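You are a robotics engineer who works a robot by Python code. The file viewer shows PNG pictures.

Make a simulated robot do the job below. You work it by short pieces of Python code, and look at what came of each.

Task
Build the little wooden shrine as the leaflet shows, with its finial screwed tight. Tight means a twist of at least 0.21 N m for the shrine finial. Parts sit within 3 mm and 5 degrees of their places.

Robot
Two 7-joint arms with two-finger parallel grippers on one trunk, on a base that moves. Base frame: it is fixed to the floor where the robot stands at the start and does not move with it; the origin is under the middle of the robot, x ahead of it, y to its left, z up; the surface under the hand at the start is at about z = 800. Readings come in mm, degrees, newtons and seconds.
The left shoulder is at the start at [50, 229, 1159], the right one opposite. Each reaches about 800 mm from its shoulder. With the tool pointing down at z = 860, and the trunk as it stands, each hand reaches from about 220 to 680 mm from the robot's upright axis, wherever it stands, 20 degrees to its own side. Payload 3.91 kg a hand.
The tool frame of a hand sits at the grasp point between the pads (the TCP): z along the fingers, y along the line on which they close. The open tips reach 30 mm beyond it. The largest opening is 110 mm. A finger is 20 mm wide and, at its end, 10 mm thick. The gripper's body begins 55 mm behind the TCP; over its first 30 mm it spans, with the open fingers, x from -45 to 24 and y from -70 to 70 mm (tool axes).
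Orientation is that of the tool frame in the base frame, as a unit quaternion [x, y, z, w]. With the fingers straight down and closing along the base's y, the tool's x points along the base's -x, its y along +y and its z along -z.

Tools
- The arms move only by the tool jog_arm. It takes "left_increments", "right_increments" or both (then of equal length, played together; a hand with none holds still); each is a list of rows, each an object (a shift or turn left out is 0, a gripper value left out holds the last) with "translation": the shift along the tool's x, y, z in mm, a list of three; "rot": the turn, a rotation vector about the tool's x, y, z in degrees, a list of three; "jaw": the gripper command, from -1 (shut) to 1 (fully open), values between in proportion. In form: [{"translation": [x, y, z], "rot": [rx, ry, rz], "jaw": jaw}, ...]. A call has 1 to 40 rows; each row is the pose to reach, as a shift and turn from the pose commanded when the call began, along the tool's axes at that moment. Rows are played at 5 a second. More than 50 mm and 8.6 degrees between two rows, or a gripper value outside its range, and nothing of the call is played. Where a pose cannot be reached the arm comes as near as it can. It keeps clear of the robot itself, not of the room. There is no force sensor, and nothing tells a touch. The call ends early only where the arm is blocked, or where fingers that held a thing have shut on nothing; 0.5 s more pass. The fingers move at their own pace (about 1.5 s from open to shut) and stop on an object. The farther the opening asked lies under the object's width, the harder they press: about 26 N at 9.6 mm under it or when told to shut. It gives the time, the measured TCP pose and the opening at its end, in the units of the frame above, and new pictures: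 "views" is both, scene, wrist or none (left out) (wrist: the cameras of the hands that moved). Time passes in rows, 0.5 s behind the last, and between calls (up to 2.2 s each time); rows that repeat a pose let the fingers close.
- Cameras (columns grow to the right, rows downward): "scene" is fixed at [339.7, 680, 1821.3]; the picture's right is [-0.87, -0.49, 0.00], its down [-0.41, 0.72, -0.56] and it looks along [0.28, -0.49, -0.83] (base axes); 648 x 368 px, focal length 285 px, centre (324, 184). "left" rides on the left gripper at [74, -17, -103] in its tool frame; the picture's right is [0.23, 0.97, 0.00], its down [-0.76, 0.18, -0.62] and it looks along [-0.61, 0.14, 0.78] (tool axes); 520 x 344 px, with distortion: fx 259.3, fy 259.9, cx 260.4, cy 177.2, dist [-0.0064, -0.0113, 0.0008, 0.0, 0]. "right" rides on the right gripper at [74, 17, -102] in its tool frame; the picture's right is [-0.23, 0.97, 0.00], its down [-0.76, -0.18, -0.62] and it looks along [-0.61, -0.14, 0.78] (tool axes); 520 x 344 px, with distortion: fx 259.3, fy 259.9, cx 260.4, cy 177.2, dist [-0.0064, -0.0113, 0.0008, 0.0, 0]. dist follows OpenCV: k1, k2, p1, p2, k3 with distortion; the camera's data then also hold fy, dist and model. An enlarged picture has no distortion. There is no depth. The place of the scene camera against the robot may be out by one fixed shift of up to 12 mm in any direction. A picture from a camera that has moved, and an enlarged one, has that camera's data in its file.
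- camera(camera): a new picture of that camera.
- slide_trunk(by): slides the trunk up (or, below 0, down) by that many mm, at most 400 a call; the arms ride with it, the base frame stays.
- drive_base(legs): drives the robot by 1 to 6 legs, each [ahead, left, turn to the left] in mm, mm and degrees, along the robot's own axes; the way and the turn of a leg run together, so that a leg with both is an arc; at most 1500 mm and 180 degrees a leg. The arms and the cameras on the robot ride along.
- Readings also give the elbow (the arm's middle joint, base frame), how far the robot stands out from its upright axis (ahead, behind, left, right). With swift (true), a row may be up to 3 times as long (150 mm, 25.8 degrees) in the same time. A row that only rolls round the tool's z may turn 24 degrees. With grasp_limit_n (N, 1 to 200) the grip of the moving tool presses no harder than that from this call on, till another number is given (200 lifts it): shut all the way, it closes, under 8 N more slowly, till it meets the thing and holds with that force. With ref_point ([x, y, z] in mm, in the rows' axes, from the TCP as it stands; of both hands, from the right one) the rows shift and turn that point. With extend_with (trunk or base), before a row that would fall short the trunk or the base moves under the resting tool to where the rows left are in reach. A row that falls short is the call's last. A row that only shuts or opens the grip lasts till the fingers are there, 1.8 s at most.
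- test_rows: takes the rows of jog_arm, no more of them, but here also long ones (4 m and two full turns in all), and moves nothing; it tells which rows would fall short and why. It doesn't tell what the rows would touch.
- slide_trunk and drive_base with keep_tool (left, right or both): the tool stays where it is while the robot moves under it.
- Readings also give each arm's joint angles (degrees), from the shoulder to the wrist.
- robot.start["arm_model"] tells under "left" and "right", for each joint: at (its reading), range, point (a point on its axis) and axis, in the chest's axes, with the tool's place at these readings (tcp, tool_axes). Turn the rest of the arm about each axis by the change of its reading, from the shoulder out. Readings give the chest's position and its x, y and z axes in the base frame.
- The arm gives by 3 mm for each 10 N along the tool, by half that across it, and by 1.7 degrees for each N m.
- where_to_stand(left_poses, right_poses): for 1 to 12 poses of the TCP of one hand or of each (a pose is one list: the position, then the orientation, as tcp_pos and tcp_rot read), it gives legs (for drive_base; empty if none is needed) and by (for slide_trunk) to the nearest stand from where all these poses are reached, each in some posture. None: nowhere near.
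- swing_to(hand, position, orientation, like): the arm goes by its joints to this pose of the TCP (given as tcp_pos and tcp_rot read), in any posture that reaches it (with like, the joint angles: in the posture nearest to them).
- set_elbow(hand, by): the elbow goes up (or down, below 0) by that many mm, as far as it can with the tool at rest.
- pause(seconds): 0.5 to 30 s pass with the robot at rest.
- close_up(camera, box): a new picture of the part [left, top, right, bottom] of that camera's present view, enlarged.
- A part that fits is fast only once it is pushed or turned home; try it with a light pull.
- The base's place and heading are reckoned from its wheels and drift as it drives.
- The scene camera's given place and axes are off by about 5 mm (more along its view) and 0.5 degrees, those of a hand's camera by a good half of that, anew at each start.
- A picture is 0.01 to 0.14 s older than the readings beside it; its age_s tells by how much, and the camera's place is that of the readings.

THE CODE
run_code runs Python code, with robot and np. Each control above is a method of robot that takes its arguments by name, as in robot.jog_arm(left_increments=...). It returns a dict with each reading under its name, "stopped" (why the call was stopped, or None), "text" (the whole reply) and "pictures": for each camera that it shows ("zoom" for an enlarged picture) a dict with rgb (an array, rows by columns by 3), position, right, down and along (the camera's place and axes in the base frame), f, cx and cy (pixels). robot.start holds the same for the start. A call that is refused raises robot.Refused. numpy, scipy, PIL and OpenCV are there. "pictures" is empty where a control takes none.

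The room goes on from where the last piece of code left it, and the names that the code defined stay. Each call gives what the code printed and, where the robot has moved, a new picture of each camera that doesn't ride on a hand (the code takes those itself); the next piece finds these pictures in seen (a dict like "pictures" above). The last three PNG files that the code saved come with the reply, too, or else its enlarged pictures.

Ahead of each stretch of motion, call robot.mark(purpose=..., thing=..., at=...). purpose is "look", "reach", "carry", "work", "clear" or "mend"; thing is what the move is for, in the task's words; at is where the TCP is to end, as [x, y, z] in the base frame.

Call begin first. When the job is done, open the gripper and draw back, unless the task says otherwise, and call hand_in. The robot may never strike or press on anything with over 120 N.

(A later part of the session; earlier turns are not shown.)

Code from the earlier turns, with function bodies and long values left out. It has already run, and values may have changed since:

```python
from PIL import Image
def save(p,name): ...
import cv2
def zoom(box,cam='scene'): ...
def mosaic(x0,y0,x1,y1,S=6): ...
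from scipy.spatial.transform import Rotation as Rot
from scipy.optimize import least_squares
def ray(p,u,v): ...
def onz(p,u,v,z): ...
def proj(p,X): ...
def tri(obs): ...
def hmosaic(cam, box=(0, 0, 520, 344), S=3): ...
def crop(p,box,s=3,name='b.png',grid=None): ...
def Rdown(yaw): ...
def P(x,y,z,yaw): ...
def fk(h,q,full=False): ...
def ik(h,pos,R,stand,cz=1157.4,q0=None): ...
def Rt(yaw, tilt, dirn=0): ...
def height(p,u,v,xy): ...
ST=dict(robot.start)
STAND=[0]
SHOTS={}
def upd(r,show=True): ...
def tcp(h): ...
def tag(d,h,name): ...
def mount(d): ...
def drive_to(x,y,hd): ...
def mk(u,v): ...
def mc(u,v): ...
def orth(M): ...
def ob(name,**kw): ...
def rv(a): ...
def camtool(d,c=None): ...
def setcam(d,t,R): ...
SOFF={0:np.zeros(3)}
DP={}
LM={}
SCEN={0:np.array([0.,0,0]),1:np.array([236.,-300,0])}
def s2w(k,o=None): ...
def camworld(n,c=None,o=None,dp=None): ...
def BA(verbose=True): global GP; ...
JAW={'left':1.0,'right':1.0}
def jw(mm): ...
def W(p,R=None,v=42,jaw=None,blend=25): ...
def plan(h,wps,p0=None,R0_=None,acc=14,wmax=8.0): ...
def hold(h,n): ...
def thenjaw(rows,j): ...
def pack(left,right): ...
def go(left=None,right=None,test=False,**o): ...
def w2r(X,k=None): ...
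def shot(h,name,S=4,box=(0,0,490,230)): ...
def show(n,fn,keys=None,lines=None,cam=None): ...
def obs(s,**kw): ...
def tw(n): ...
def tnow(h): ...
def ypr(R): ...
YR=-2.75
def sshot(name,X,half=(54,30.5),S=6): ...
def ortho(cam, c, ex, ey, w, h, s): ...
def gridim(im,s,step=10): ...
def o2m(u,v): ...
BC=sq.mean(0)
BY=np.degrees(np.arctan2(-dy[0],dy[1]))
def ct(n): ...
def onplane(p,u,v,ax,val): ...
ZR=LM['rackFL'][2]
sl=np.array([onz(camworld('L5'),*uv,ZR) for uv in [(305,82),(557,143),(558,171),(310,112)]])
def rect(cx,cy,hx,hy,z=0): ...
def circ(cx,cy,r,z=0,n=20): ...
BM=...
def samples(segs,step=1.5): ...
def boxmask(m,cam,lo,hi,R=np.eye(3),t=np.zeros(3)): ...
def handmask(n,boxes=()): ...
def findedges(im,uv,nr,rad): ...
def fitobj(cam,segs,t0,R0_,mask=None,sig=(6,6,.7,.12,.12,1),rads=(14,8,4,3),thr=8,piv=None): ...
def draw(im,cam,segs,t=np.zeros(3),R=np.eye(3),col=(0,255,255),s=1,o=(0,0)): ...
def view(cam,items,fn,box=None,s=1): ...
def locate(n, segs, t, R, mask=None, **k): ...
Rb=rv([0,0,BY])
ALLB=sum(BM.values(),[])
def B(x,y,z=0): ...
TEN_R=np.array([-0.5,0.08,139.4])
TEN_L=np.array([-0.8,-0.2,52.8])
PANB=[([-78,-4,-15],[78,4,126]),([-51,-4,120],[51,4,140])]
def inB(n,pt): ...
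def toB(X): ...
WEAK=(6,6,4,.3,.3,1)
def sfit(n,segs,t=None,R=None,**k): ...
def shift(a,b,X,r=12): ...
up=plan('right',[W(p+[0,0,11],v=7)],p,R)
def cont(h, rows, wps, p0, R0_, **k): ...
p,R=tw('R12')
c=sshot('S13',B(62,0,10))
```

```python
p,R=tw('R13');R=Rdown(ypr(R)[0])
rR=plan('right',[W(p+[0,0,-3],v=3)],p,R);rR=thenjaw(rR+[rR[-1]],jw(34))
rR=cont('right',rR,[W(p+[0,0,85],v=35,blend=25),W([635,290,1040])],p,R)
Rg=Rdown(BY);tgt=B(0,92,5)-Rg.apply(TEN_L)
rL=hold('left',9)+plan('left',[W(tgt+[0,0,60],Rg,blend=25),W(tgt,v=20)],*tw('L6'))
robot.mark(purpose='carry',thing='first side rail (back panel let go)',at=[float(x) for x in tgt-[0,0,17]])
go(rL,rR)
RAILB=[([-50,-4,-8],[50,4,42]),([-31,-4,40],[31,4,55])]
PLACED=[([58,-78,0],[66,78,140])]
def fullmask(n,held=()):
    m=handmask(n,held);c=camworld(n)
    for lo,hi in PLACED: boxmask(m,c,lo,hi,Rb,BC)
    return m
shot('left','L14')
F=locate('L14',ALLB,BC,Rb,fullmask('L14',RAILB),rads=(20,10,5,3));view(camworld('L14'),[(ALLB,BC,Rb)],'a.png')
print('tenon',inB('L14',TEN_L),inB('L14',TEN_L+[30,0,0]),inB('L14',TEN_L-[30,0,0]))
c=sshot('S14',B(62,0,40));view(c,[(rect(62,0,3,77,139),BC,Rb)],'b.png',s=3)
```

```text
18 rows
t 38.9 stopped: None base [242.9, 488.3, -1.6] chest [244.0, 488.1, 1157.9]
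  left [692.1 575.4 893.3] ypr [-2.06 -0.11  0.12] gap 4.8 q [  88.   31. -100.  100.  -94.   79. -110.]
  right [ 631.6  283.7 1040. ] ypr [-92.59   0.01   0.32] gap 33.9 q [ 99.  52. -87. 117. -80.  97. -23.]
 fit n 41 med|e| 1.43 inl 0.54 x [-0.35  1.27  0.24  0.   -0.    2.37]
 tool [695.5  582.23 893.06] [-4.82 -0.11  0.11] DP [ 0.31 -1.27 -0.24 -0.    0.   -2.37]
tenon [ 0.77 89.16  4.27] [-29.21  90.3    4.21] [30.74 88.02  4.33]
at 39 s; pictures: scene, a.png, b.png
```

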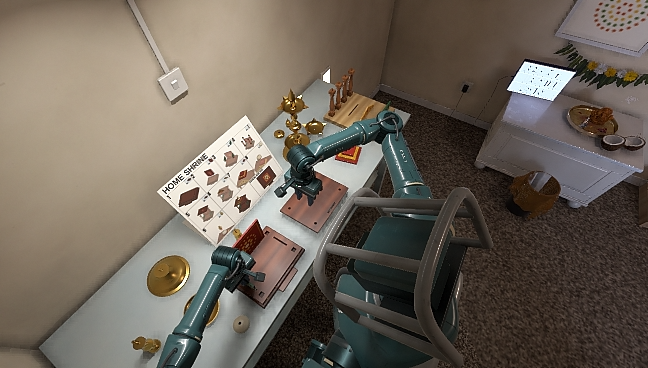

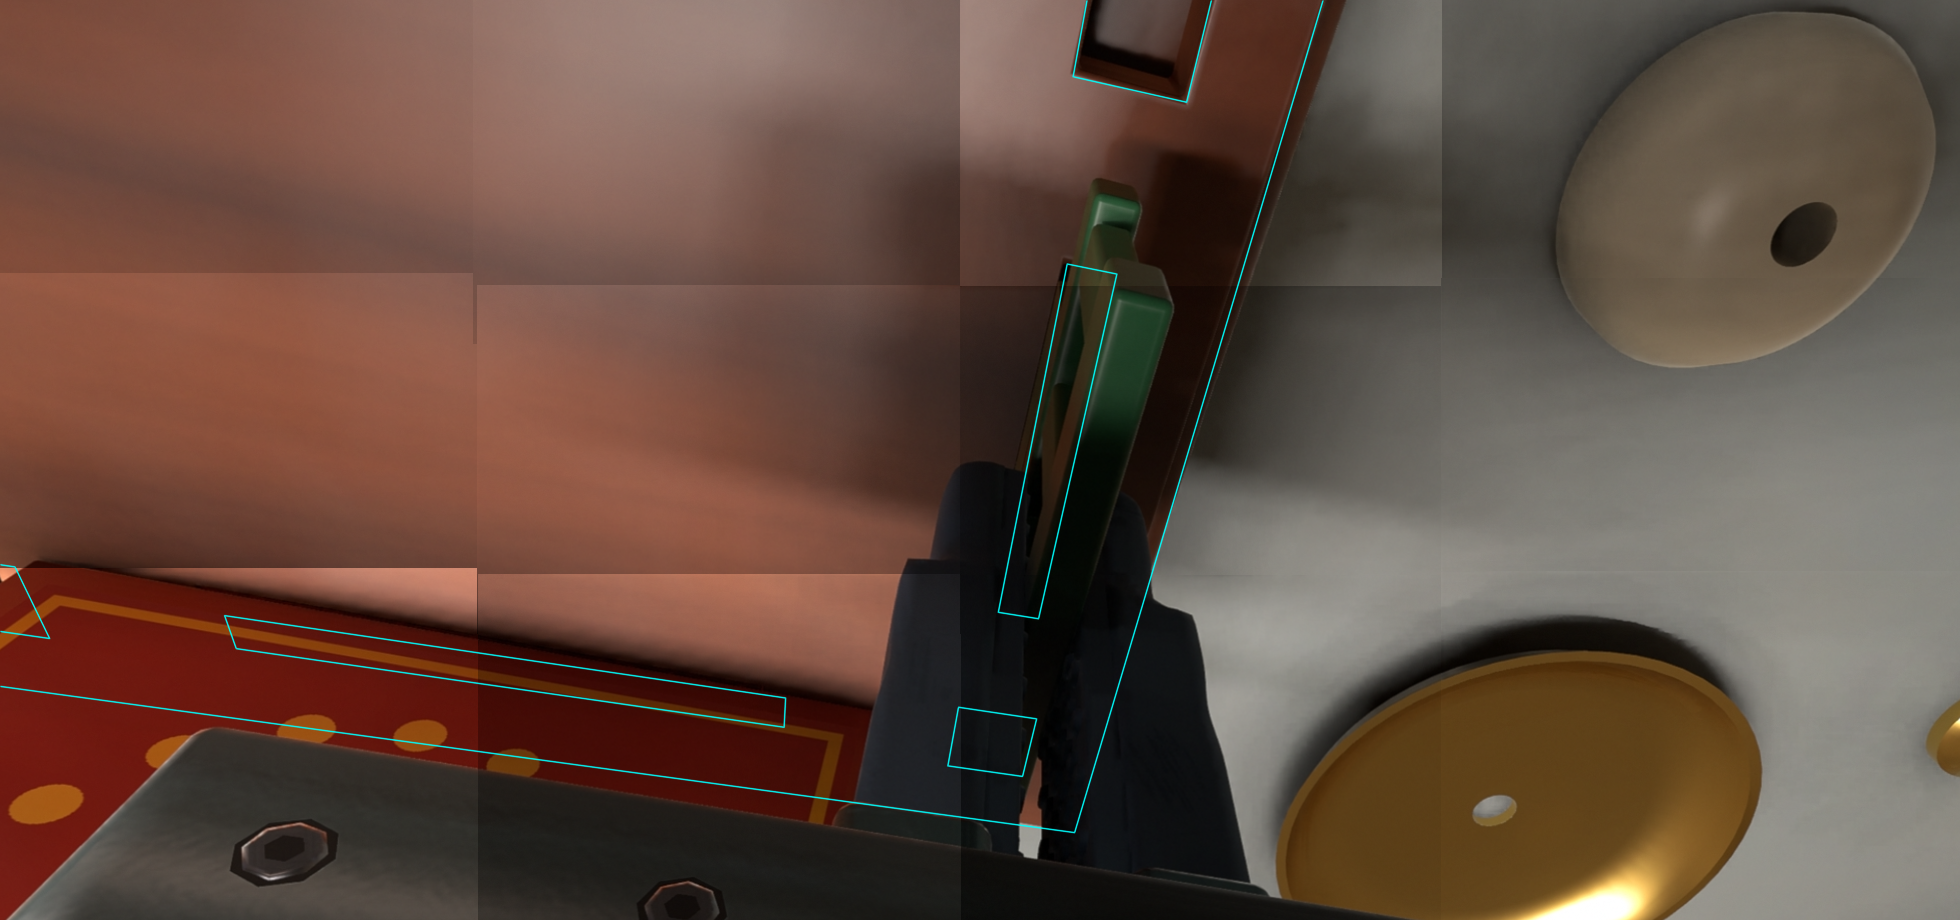

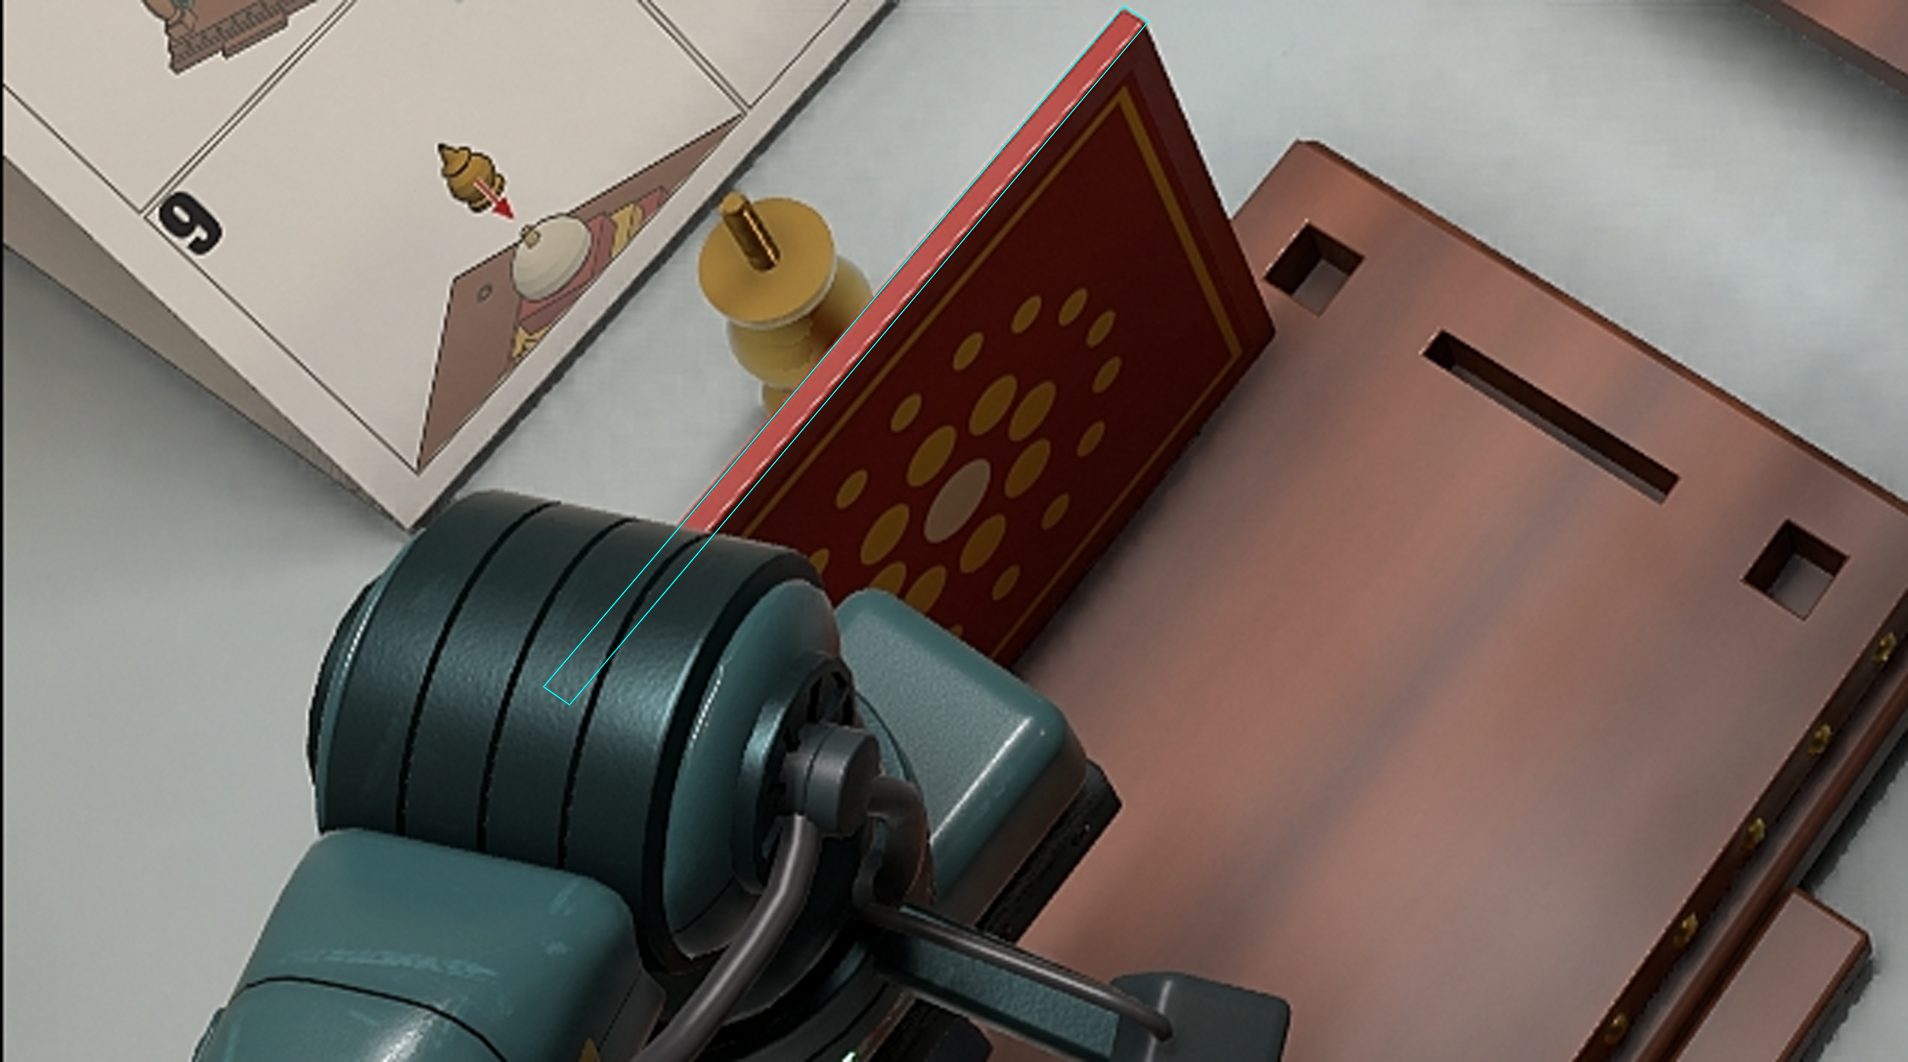

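```python
DP['L14']=np.zeros(6)
HOLES=sum([v for k,v in BM.items() if k!='top'],[])
F=locate('L14',HOLES,BC,Rb,fullmask('L14',RAILB),rads=(14,8,4,3),sig=(6,6,.7,.1,.1,.15))
print('tenon',inB('L14',TEN_L),inB('L14',TEN_L+[30,0,0]),inB('L14',TEN_L-[30,0,0]))
def zshot(h,name,ref,X,S=6):
    c=camworld(ref);u,v=(proj(c,X)-[c['cx'],c['cy']])/c['f']*259.3+[260.4,177.2];w=520/S;hh=344/S
    u=np.clip(u,w/2,520-w/2);v=np.clip(v,hh/2,344-hh/2)
    d=dict(zoom([u-w/2,v-hh/2,u+w/2,v+hh/2],h));tag(d,h,name);DP[name]=DP[ref].copy();d['tp']=SHOTS[ref]['tp'];d['tR']=SHOTS[ref]['tR'];return camworld(name)
def bright(c,g=.55):
    return dict(c,rgb=(255*(c['rgb']/255.)**g).astype(np.uint8))
c=zshot('left','Z14','L14',B(-25,88,0));view(bright(c),[],'a.png',s=3)
c=camworld('L14');print([toB(onz(c,u,v,BC[2])) for u,v in [(1072,77),(1188,103),(1063,258),(37,562),(870,711)]])
```

```text
fit n 22 med|e| 0.34 inl 0.82 x [-0.47 -1.13  0.2   0.    0.    0.01]
 tool [695.66 584.64 893.1 ] [-2.46 -0.12  0.12] DP [ 0.45  1.13 -0.2  -0.   -0.   -0.01]
tenon [ 0.83 91.61  4.31] [-29.17  91.52   4.24] [30.83 91.71  4.37]
[array([-53.78,  84.33,   0.  ]), array([-54.44, 100.27,   0.  ]), array([-31.39,  88.69,   0.  ]), array([ 59.48, -75.25,   0.  ]), array([59.45, 72.18,  0.  ])]
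at 39 s; pictures: a.png
```

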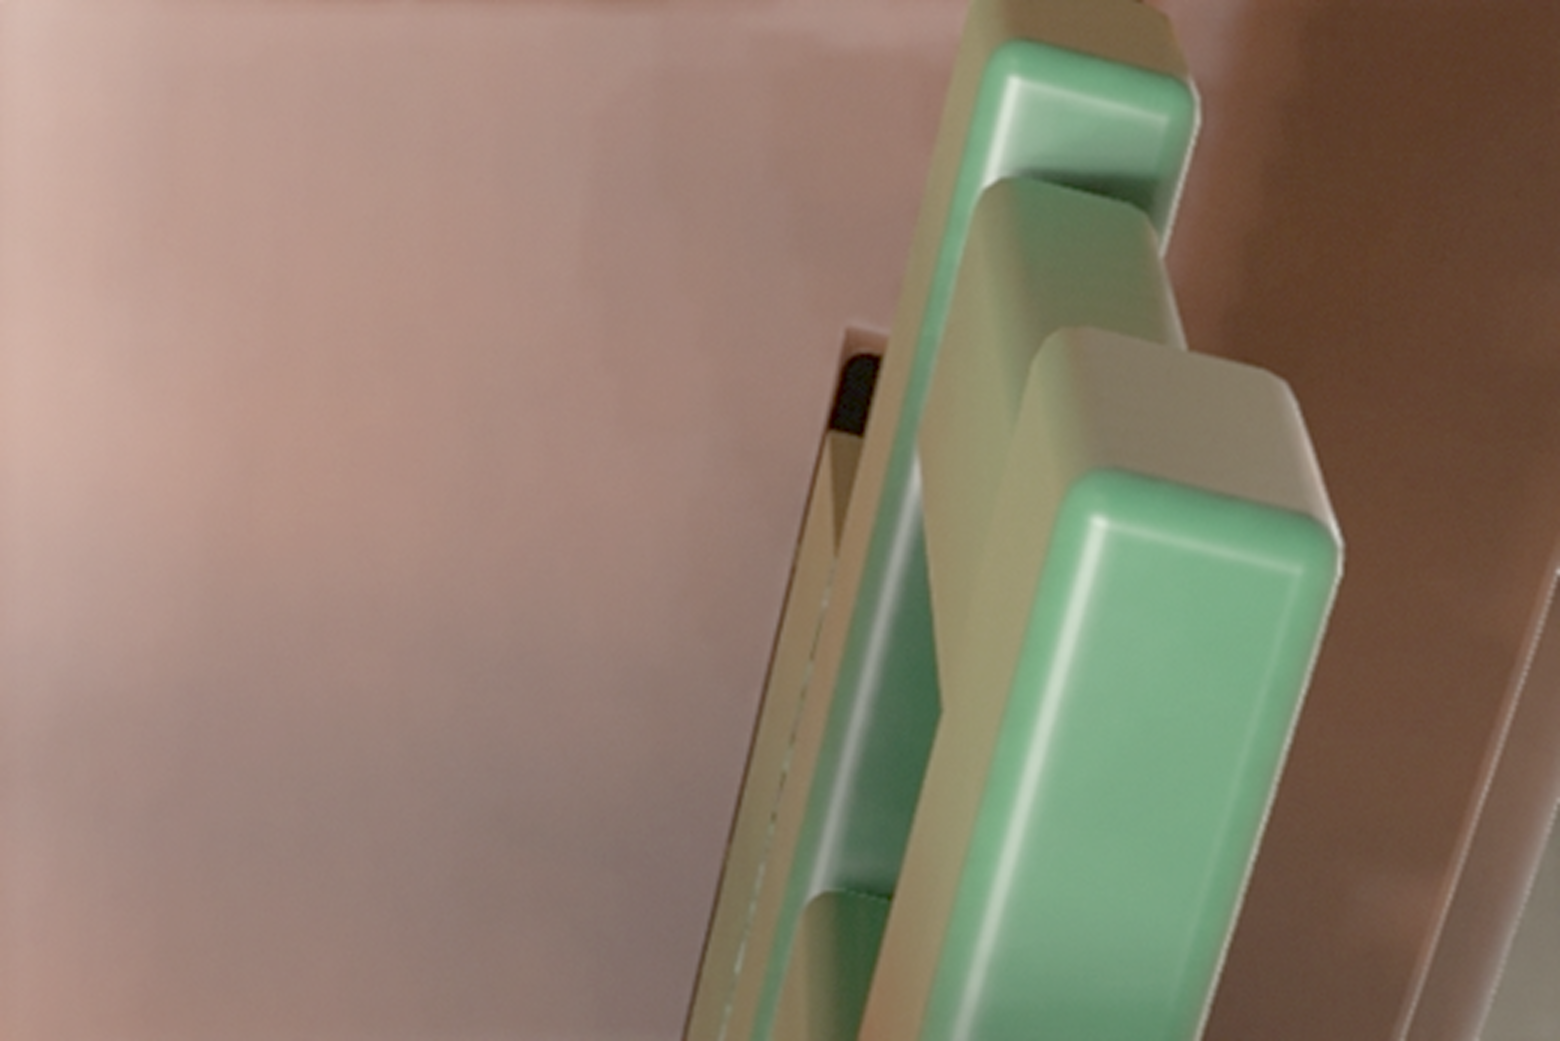

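```python
def insert(h,n,d,down,R1=None,v=5):
    p,R=tw(n);d=Rb@np.array(d,float)
    return plan(h,[W(p+d,R1,v=3,blend=0),W(p+d+[0,0,-down],v=v)],p,R)
def insert2(h,n,d,down,R1=None,v=5):
    p,R=tw(n);d=Rb@np.array(d,float)
    return cont(h,plan(h,[W(p+d,R1,v=4)],p,R),[W(p+d+[0,0,-down],v=v)],p,R,acc=2.5)
robot.mark(purpose='work',thing='first side rail',at=[696,585,877])
go(insert2('left','L14',[-1.0,0.85,-1.5],2.8+12+3),None)
shot('left','L15');DP['L15']=DP['L14'].copy()
F=locate('L15',HOLES,BC,Rb,fullmask('L15',RAILB),rads=(20,10,4,3),sig=(6,6,.7,.1,.1,.15));view(camworld('L15'),[(ALLB,BC,Rb)],'a.png')
print('tenon',inB('L15',TEN_L))
c=zshot('left','Z15','L15',B(-25,88,0));view(bright(c),[],'b.png',s=2)
```

```text
7 rows
t 40.5 stopped: None base [242.9, 488.4, -1.6] chest [243.3, 488.6, 1157.8]
  left [689.5 576.6 876.9] ypr [-2.06 -0.11  0.23] gap 4.8 q [  86.   30. -102.  100.  -96.   77. -110.]
  right [ 631.3  283.8 1040.2] ypr [-92.59   0.01   0.32] gap 33.9 q [ 99.  52. -87. 117. -80.  96. -23.]
 fit n 26 med|e| 0.44 inl 1.0 x [-1.23  1.02  0.38  0.    0.01  0.  ]
 tool [694.3  584.83 876.31] [-2.46 -0.12  0.23] DP [ 1.69  0.12 -0.59 -0.   -0.01 -0.01]
tenon [ -0.54  91.85 -12.48]
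at 41 s; pictures: scene, a.png, b.png
```

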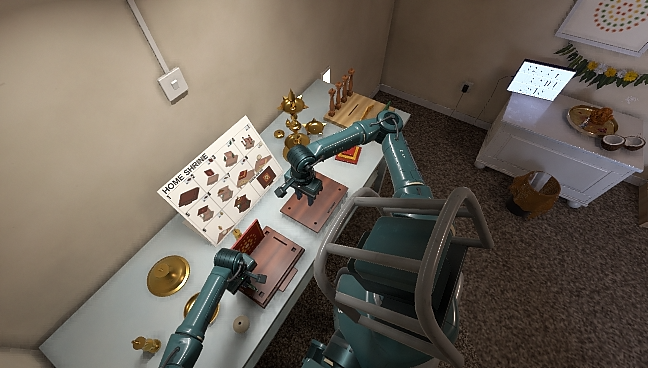

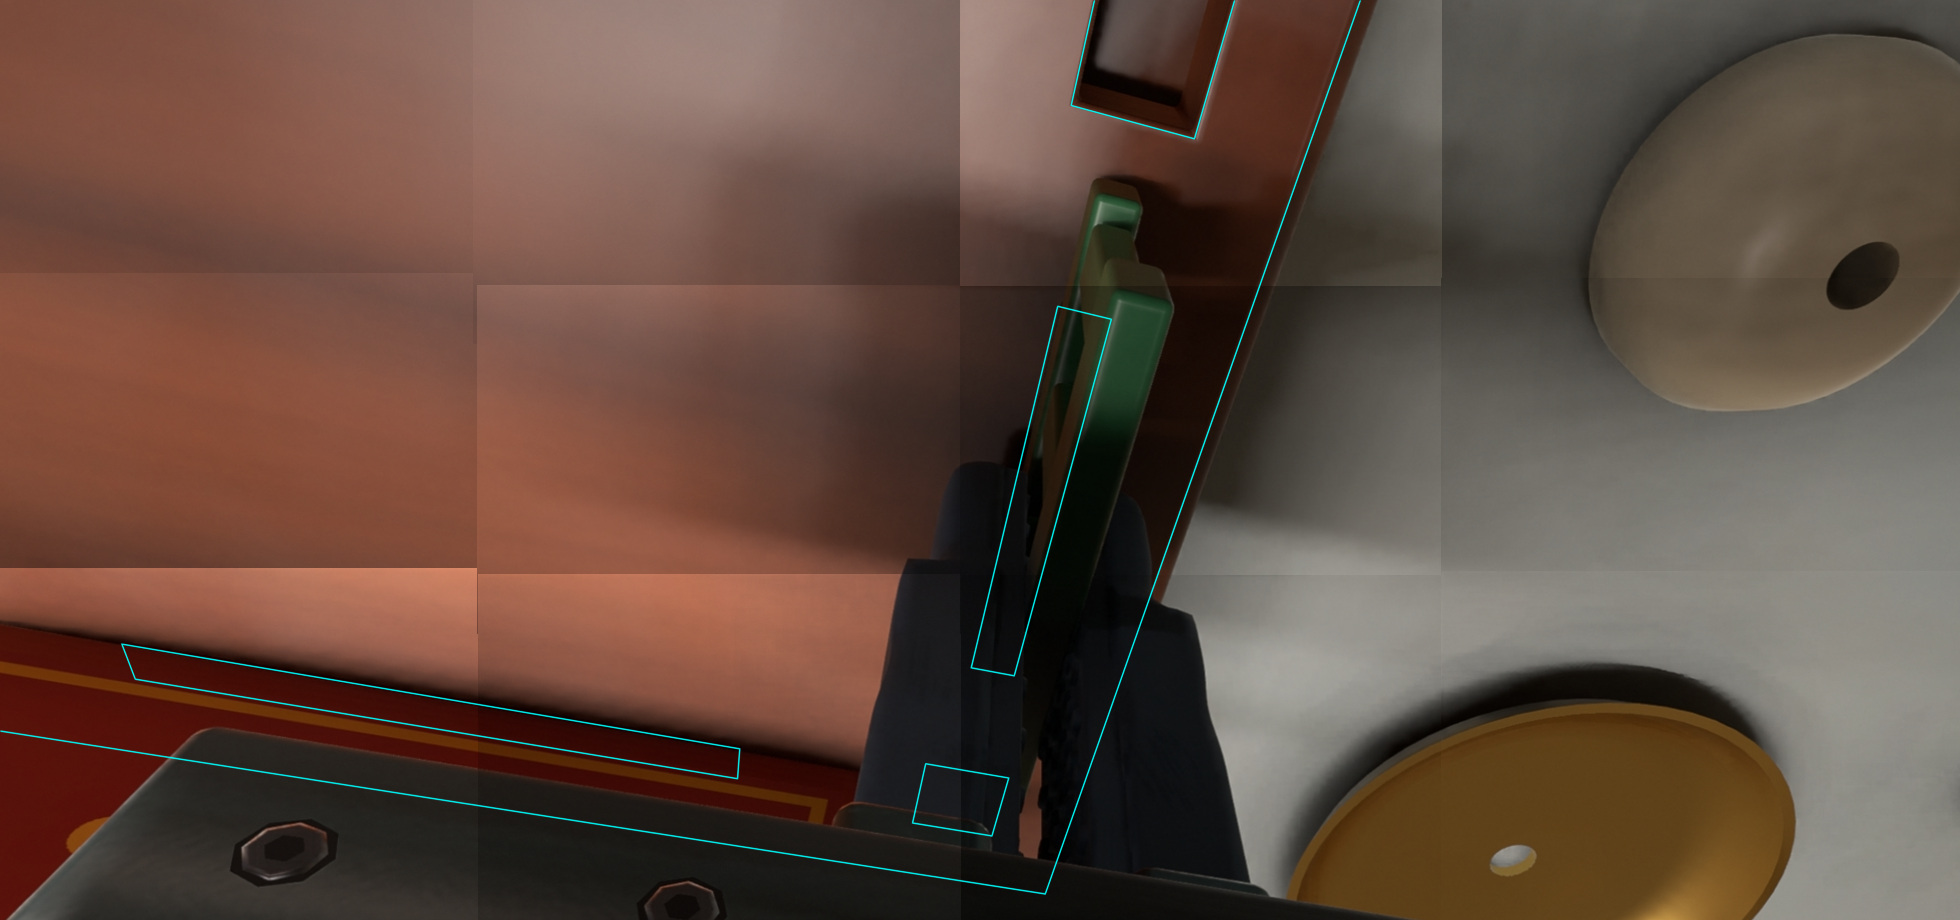

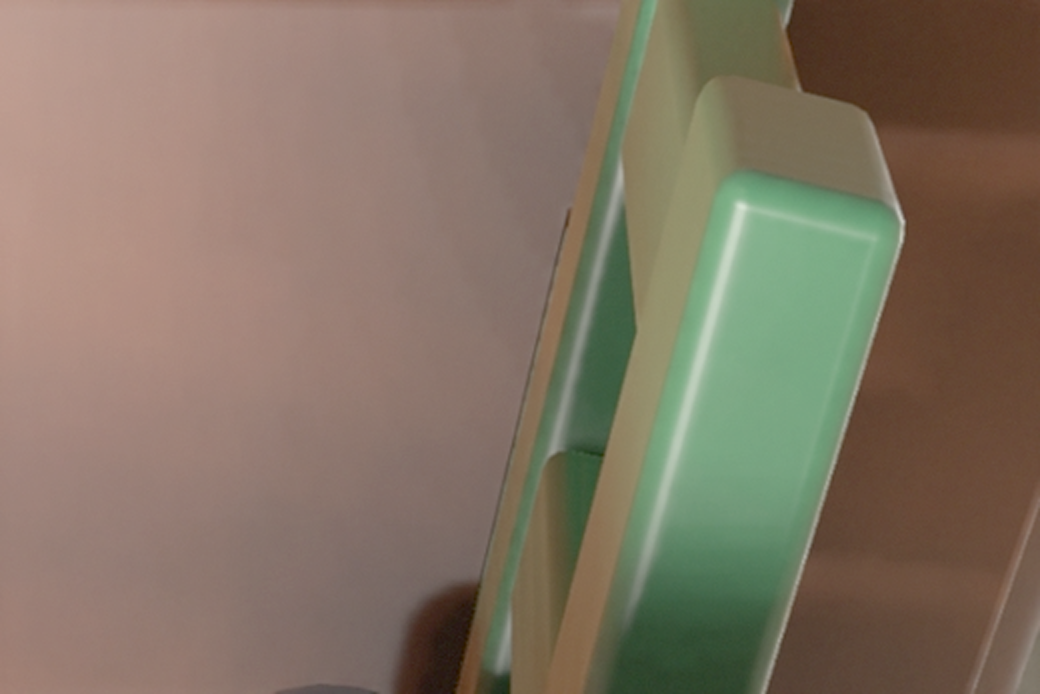

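```python
def release(h,n,wps,gap=32,ease=1.5):
    p,R=tw(n);rows=[dict(translation=[0.,0,-ease],rot=[0.,0,0],jaw=JAW[h])];rows=thenjaw(rows,jw(gap))
    return cont(h,rows,wps,p,R)
def drive_w(x,y,hd):
    k=STAND[0];R_,t_=s2w(k);q=R_.T@(np.array([x,y,0.])-t_)
    r=drive_to(q[0],q[1],hd-SOFF[k][2]);k2=STAND[0];SCEN[k2]=np.array([q[0],q[1],0]);SOFF[k2]=np.r_[(R_@SCEN[k2]+t_-SCEN[k2])[:2],SOFF[k][2]];return r
p,R=tw('L15')
robot.mark(purpose='clear',thing='first side rail',at=[640,635,1060])
go(release('left','L15',[W(p+[-4,0,85],v=35,blend=20),W([645,635,1060],YR+90,jaw=jw(50))]),None)
c=sshot('S16',B(0,40,30));view(c,[(rect(62,0,3,77,139)+rect(0,92,47.5,3,48),BC,Rb)],'c.png',s=2)
robot.mark(purpose='reach',thing='second side rail and first pillar',at=[620,-439,864])
drive_w(255,-400,-2.6)
shot('left','L17');show('L17','a.png');shot('right','R17');show('R17','b.png')
```

```text
19 rows
t 45.1 stopped: None base [242.9, 488.3, -1.6] chest [243.6, 489.0, 1157.2]
  left [ 641.2  626.9 1056.8] ypr [87.41  0.24  0.08] gap 48.0 q [108.  43. -94. 114. -74.  92. -20.]
  right [ 631.7  283.8 1040. ] ypr [-92.59   0.01   0.32] gap 33.9 q [ 99.  52. -87. 117. -80.  97. -23.]
t 53.3 stopped: None base [258.4, -397.9, -2.8] chest [258.0, -400.8, 1156.8]
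  left [ 657.  -268.7 1056.8] ypr [86.19  0.25  0.07] gap 48.0 q [108.  43. -94. 114. -74.  92. -20.]
  right [ 640.4 -611.8 1039.5] ypr [-93.49   0.     0.16] gap 33.9 q [ 99.  52. -87. 117. -80.  97. -23.]
at 53 s; pictures: scene, c.png, a.png, b.png
```

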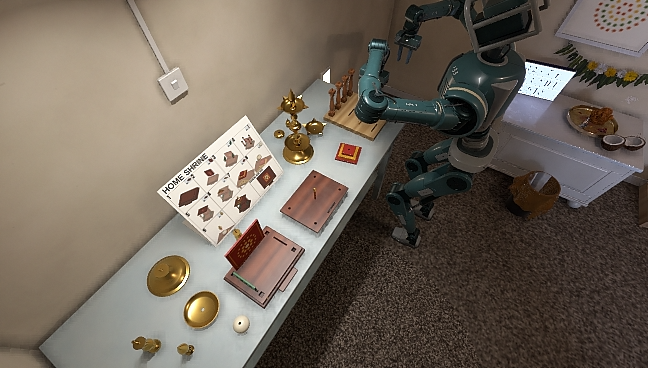

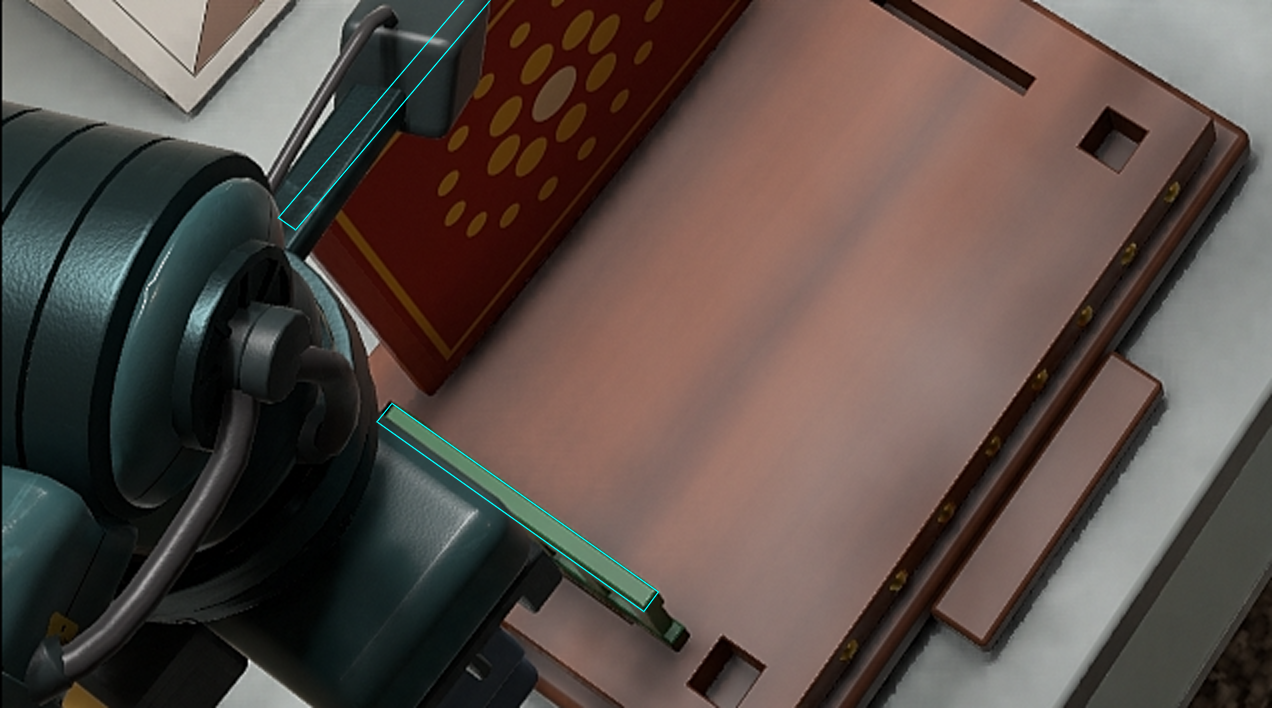

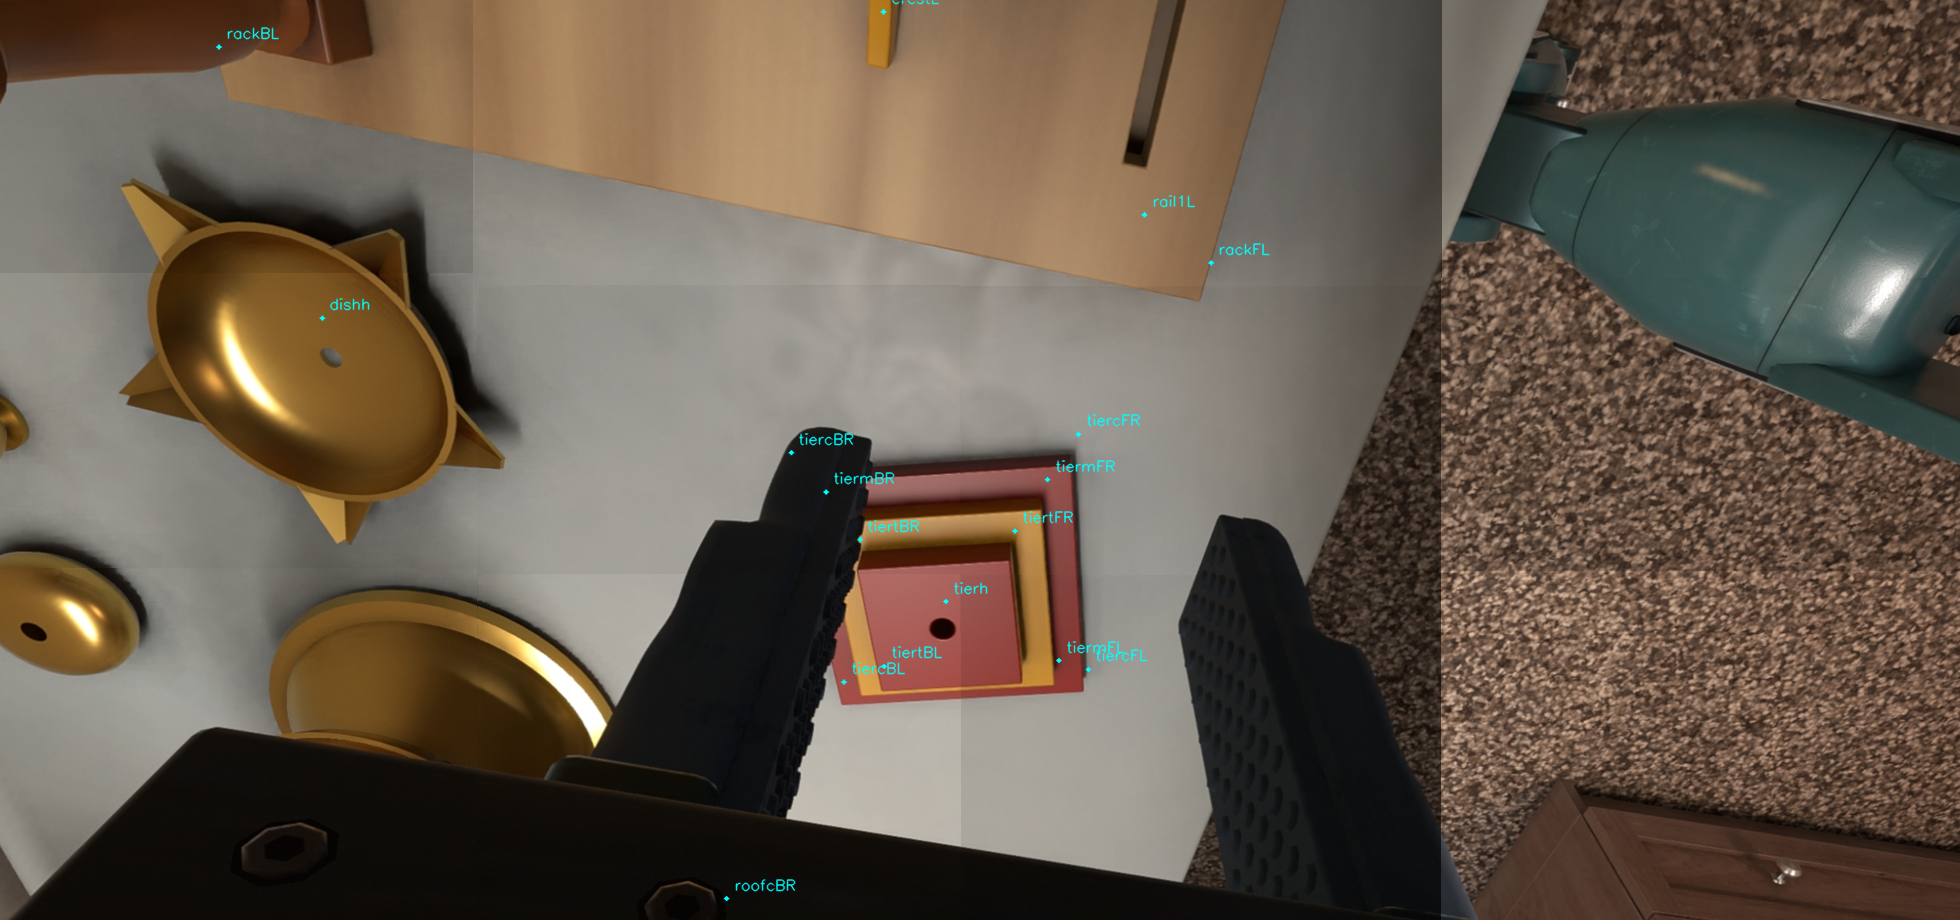

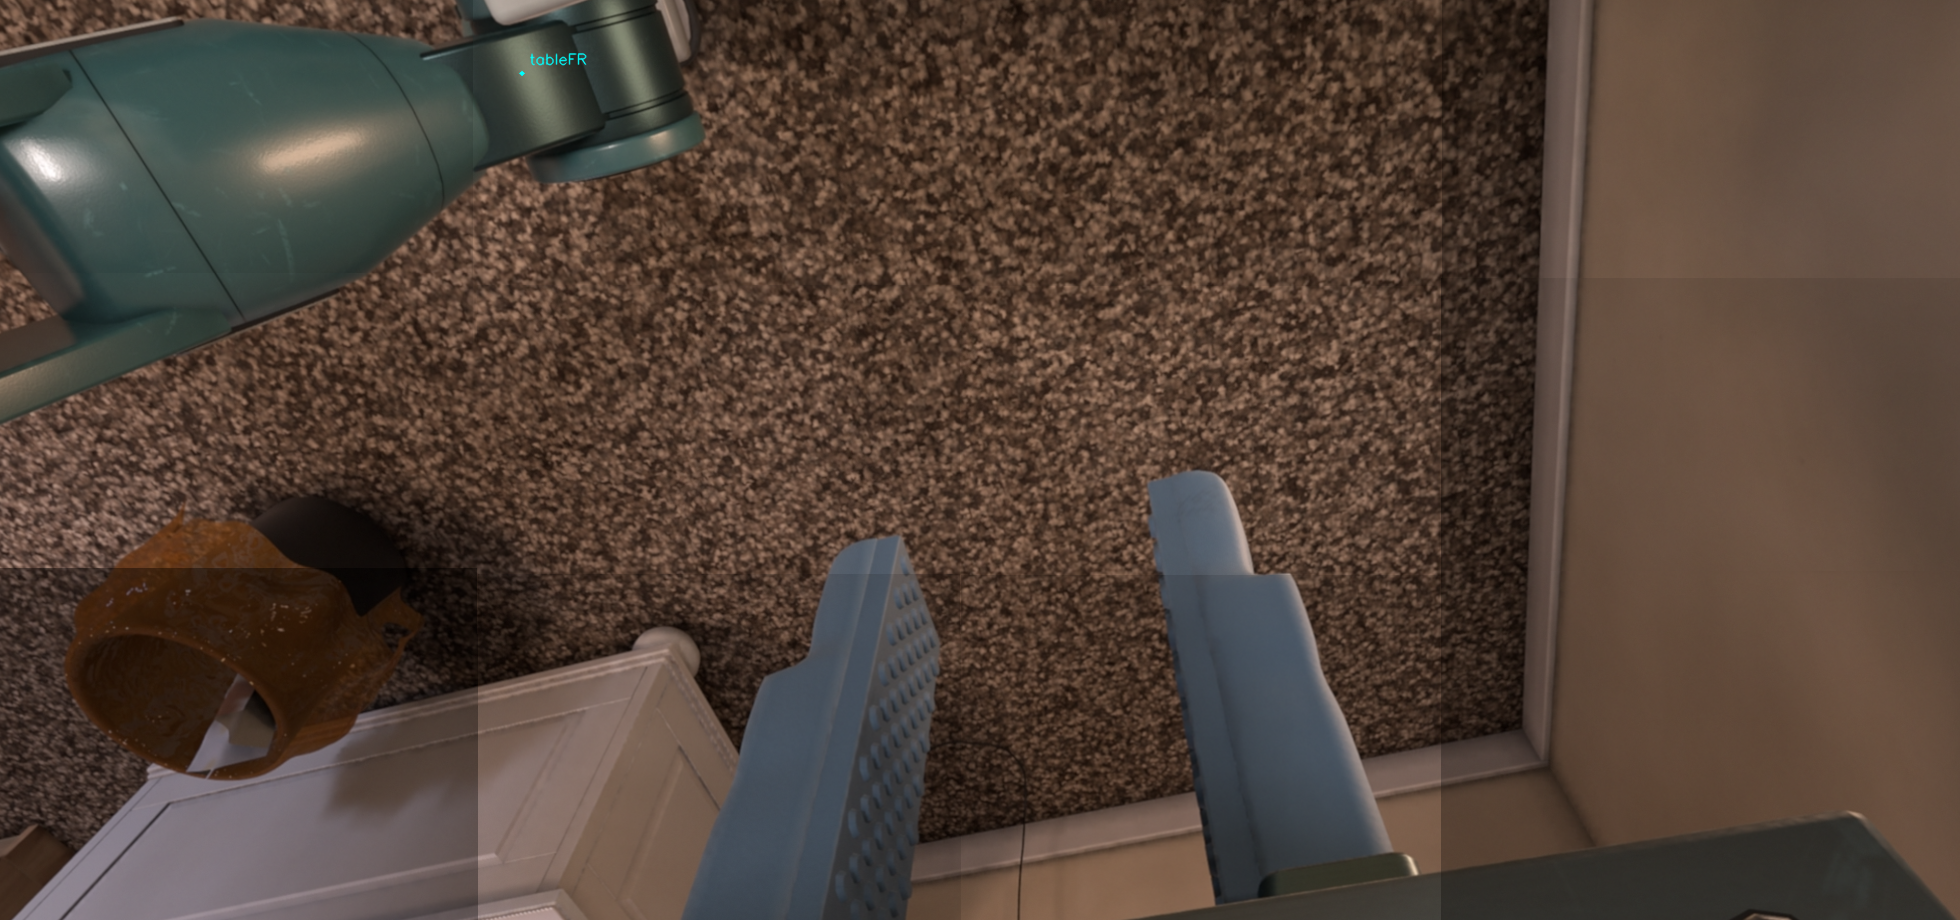

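```python
def standfix(**shots):
    k=STAND[0];ns=list(shots);o0=SOFF[k].copy()
    def f(x,rep=False):
        r=[(x[:3]-o0)/[15,15,.8]]
        for i,n in enumerate(ns):
            dp=x[3+6*i:9+6*i];r.append(dp/[.7,.7,.7,.1,.1,.1])
            e=proj(camworld(n,None,x[:3],dp),np.array([LM[a] for a in shots[n]]))-np.array(list(shots[n].values()));r.append(e.ravel()/1.5)
            if rep: print(n,'rms',e.std().round(2),'dp',dp,[(a,ee) for a,ee in zip(shots[n],e) if np.abs(ee).max()>3])
        return np.concatenate(r)
    x=least_squares(f,np.r_[o0,np.zeros(6*len(ns))],loss='soft_l1',f_scale=2).x;f(x,True);SOFF[k]=x[:3];print('SOFF',x[:3])
    for i,n in enumerate(ns): DP[n]=x[3+6*i:9+6*i]
standfix(L17=dict(rackFL=(1200,301),dishh=(331,357),tierh=(942.5,628.5),tiercFR=(1071,464),tiercFL=(1083,691),tiercBL=(842,705),tiertFR=(1009,560),tiermFL=(1053,684),crestL=(879,67)))
LM['rackBL']=onz(camworld('L17'),229,100,ZR)
print('base in world',s2w(3)[0]@np.array(ST['chest position'])+s2w(3)[1])
Rr=rv([0,0,YR]);ra2=sl.mean(0)+LM['rail2R']-LM['rail1R']
p2=(LM['cap2FR']+LM['cap2BL'])/2;p4=(LM['cap4FR']+LM['cap4BL'])/2;print(ra2,p2,p4,LM['peg2'],LM['peg4'],LM['foot1FL']+Rr@[13,-13,0])
PIL={i:p2+(p4-p2)*(i-2)/2 for i in(1,2,3,4)};print(PIL)
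rL=plan('left',[W(np.r_[PIL[1][:2],1045],YR+90,blend=22),W(np.r_[PIL[1][:2],961],v=25,jaw=jw(44))],*tw('L17'))
rR=plan('right',[W([ra2[0],ra2[1],950],YR-90,blend=25),W([ra2[0],ra2[1],863],v=25)],*tw('R17'))
go(rL,rR,test=True)
robot.mark(purpose='reach',thing='second side rail and first pillar',at=[float(ra2[0]),float(ra2[1]),864])
go(rL,rR)
shot('left','L18');show('L18','a.png');shot('right','R18');show('R18','b.png')
```

```text
L17 rms 0.69 dp [-0.   -0.02  0.16 -0.    0.05 -0.  ] []
SOFF [-4.51  0.34 -0.6 ]
base in world [ 253.6  -400.46 1156.8 ]
[ 620.21 -438.67  823.84] [ 849.3  -359.05  972.6 ] [ 843.27 -482.89  972.48] [ 849.67 -359.33  984.  ] [ 843.23 -483.    984.02] [ 852.61 -298.23  823.98]
{1: array([ 852.31, -297.13,  972.66]), 2: array([ 849.3 , -359.05,  972.6 ]), 3: array([ 846.28, -420.97,  972.54]), 4: array([ 843.27, -482.89,  972.48])}
11 rows: every row is in reach
11 rows
t 55.9 stopped: None base [258.4, -397.8, -2.8] chest [256.9, -399.7, 1156.4]
  left [ 855.7 -290.1  959. ] ypr [87.57  0.08  0.08] gap 44.7 q [ 93.  19. -98.  59. -84.  86. -51.]
  right [ 624.3 -436.4  862.8] ypr [-92.11   0.08  -0.08] gap 33.9 q [  82.   20. -101.  107. -101.   80.   -2.]
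at 56 s; pictures: scene, a.png, b.png
```

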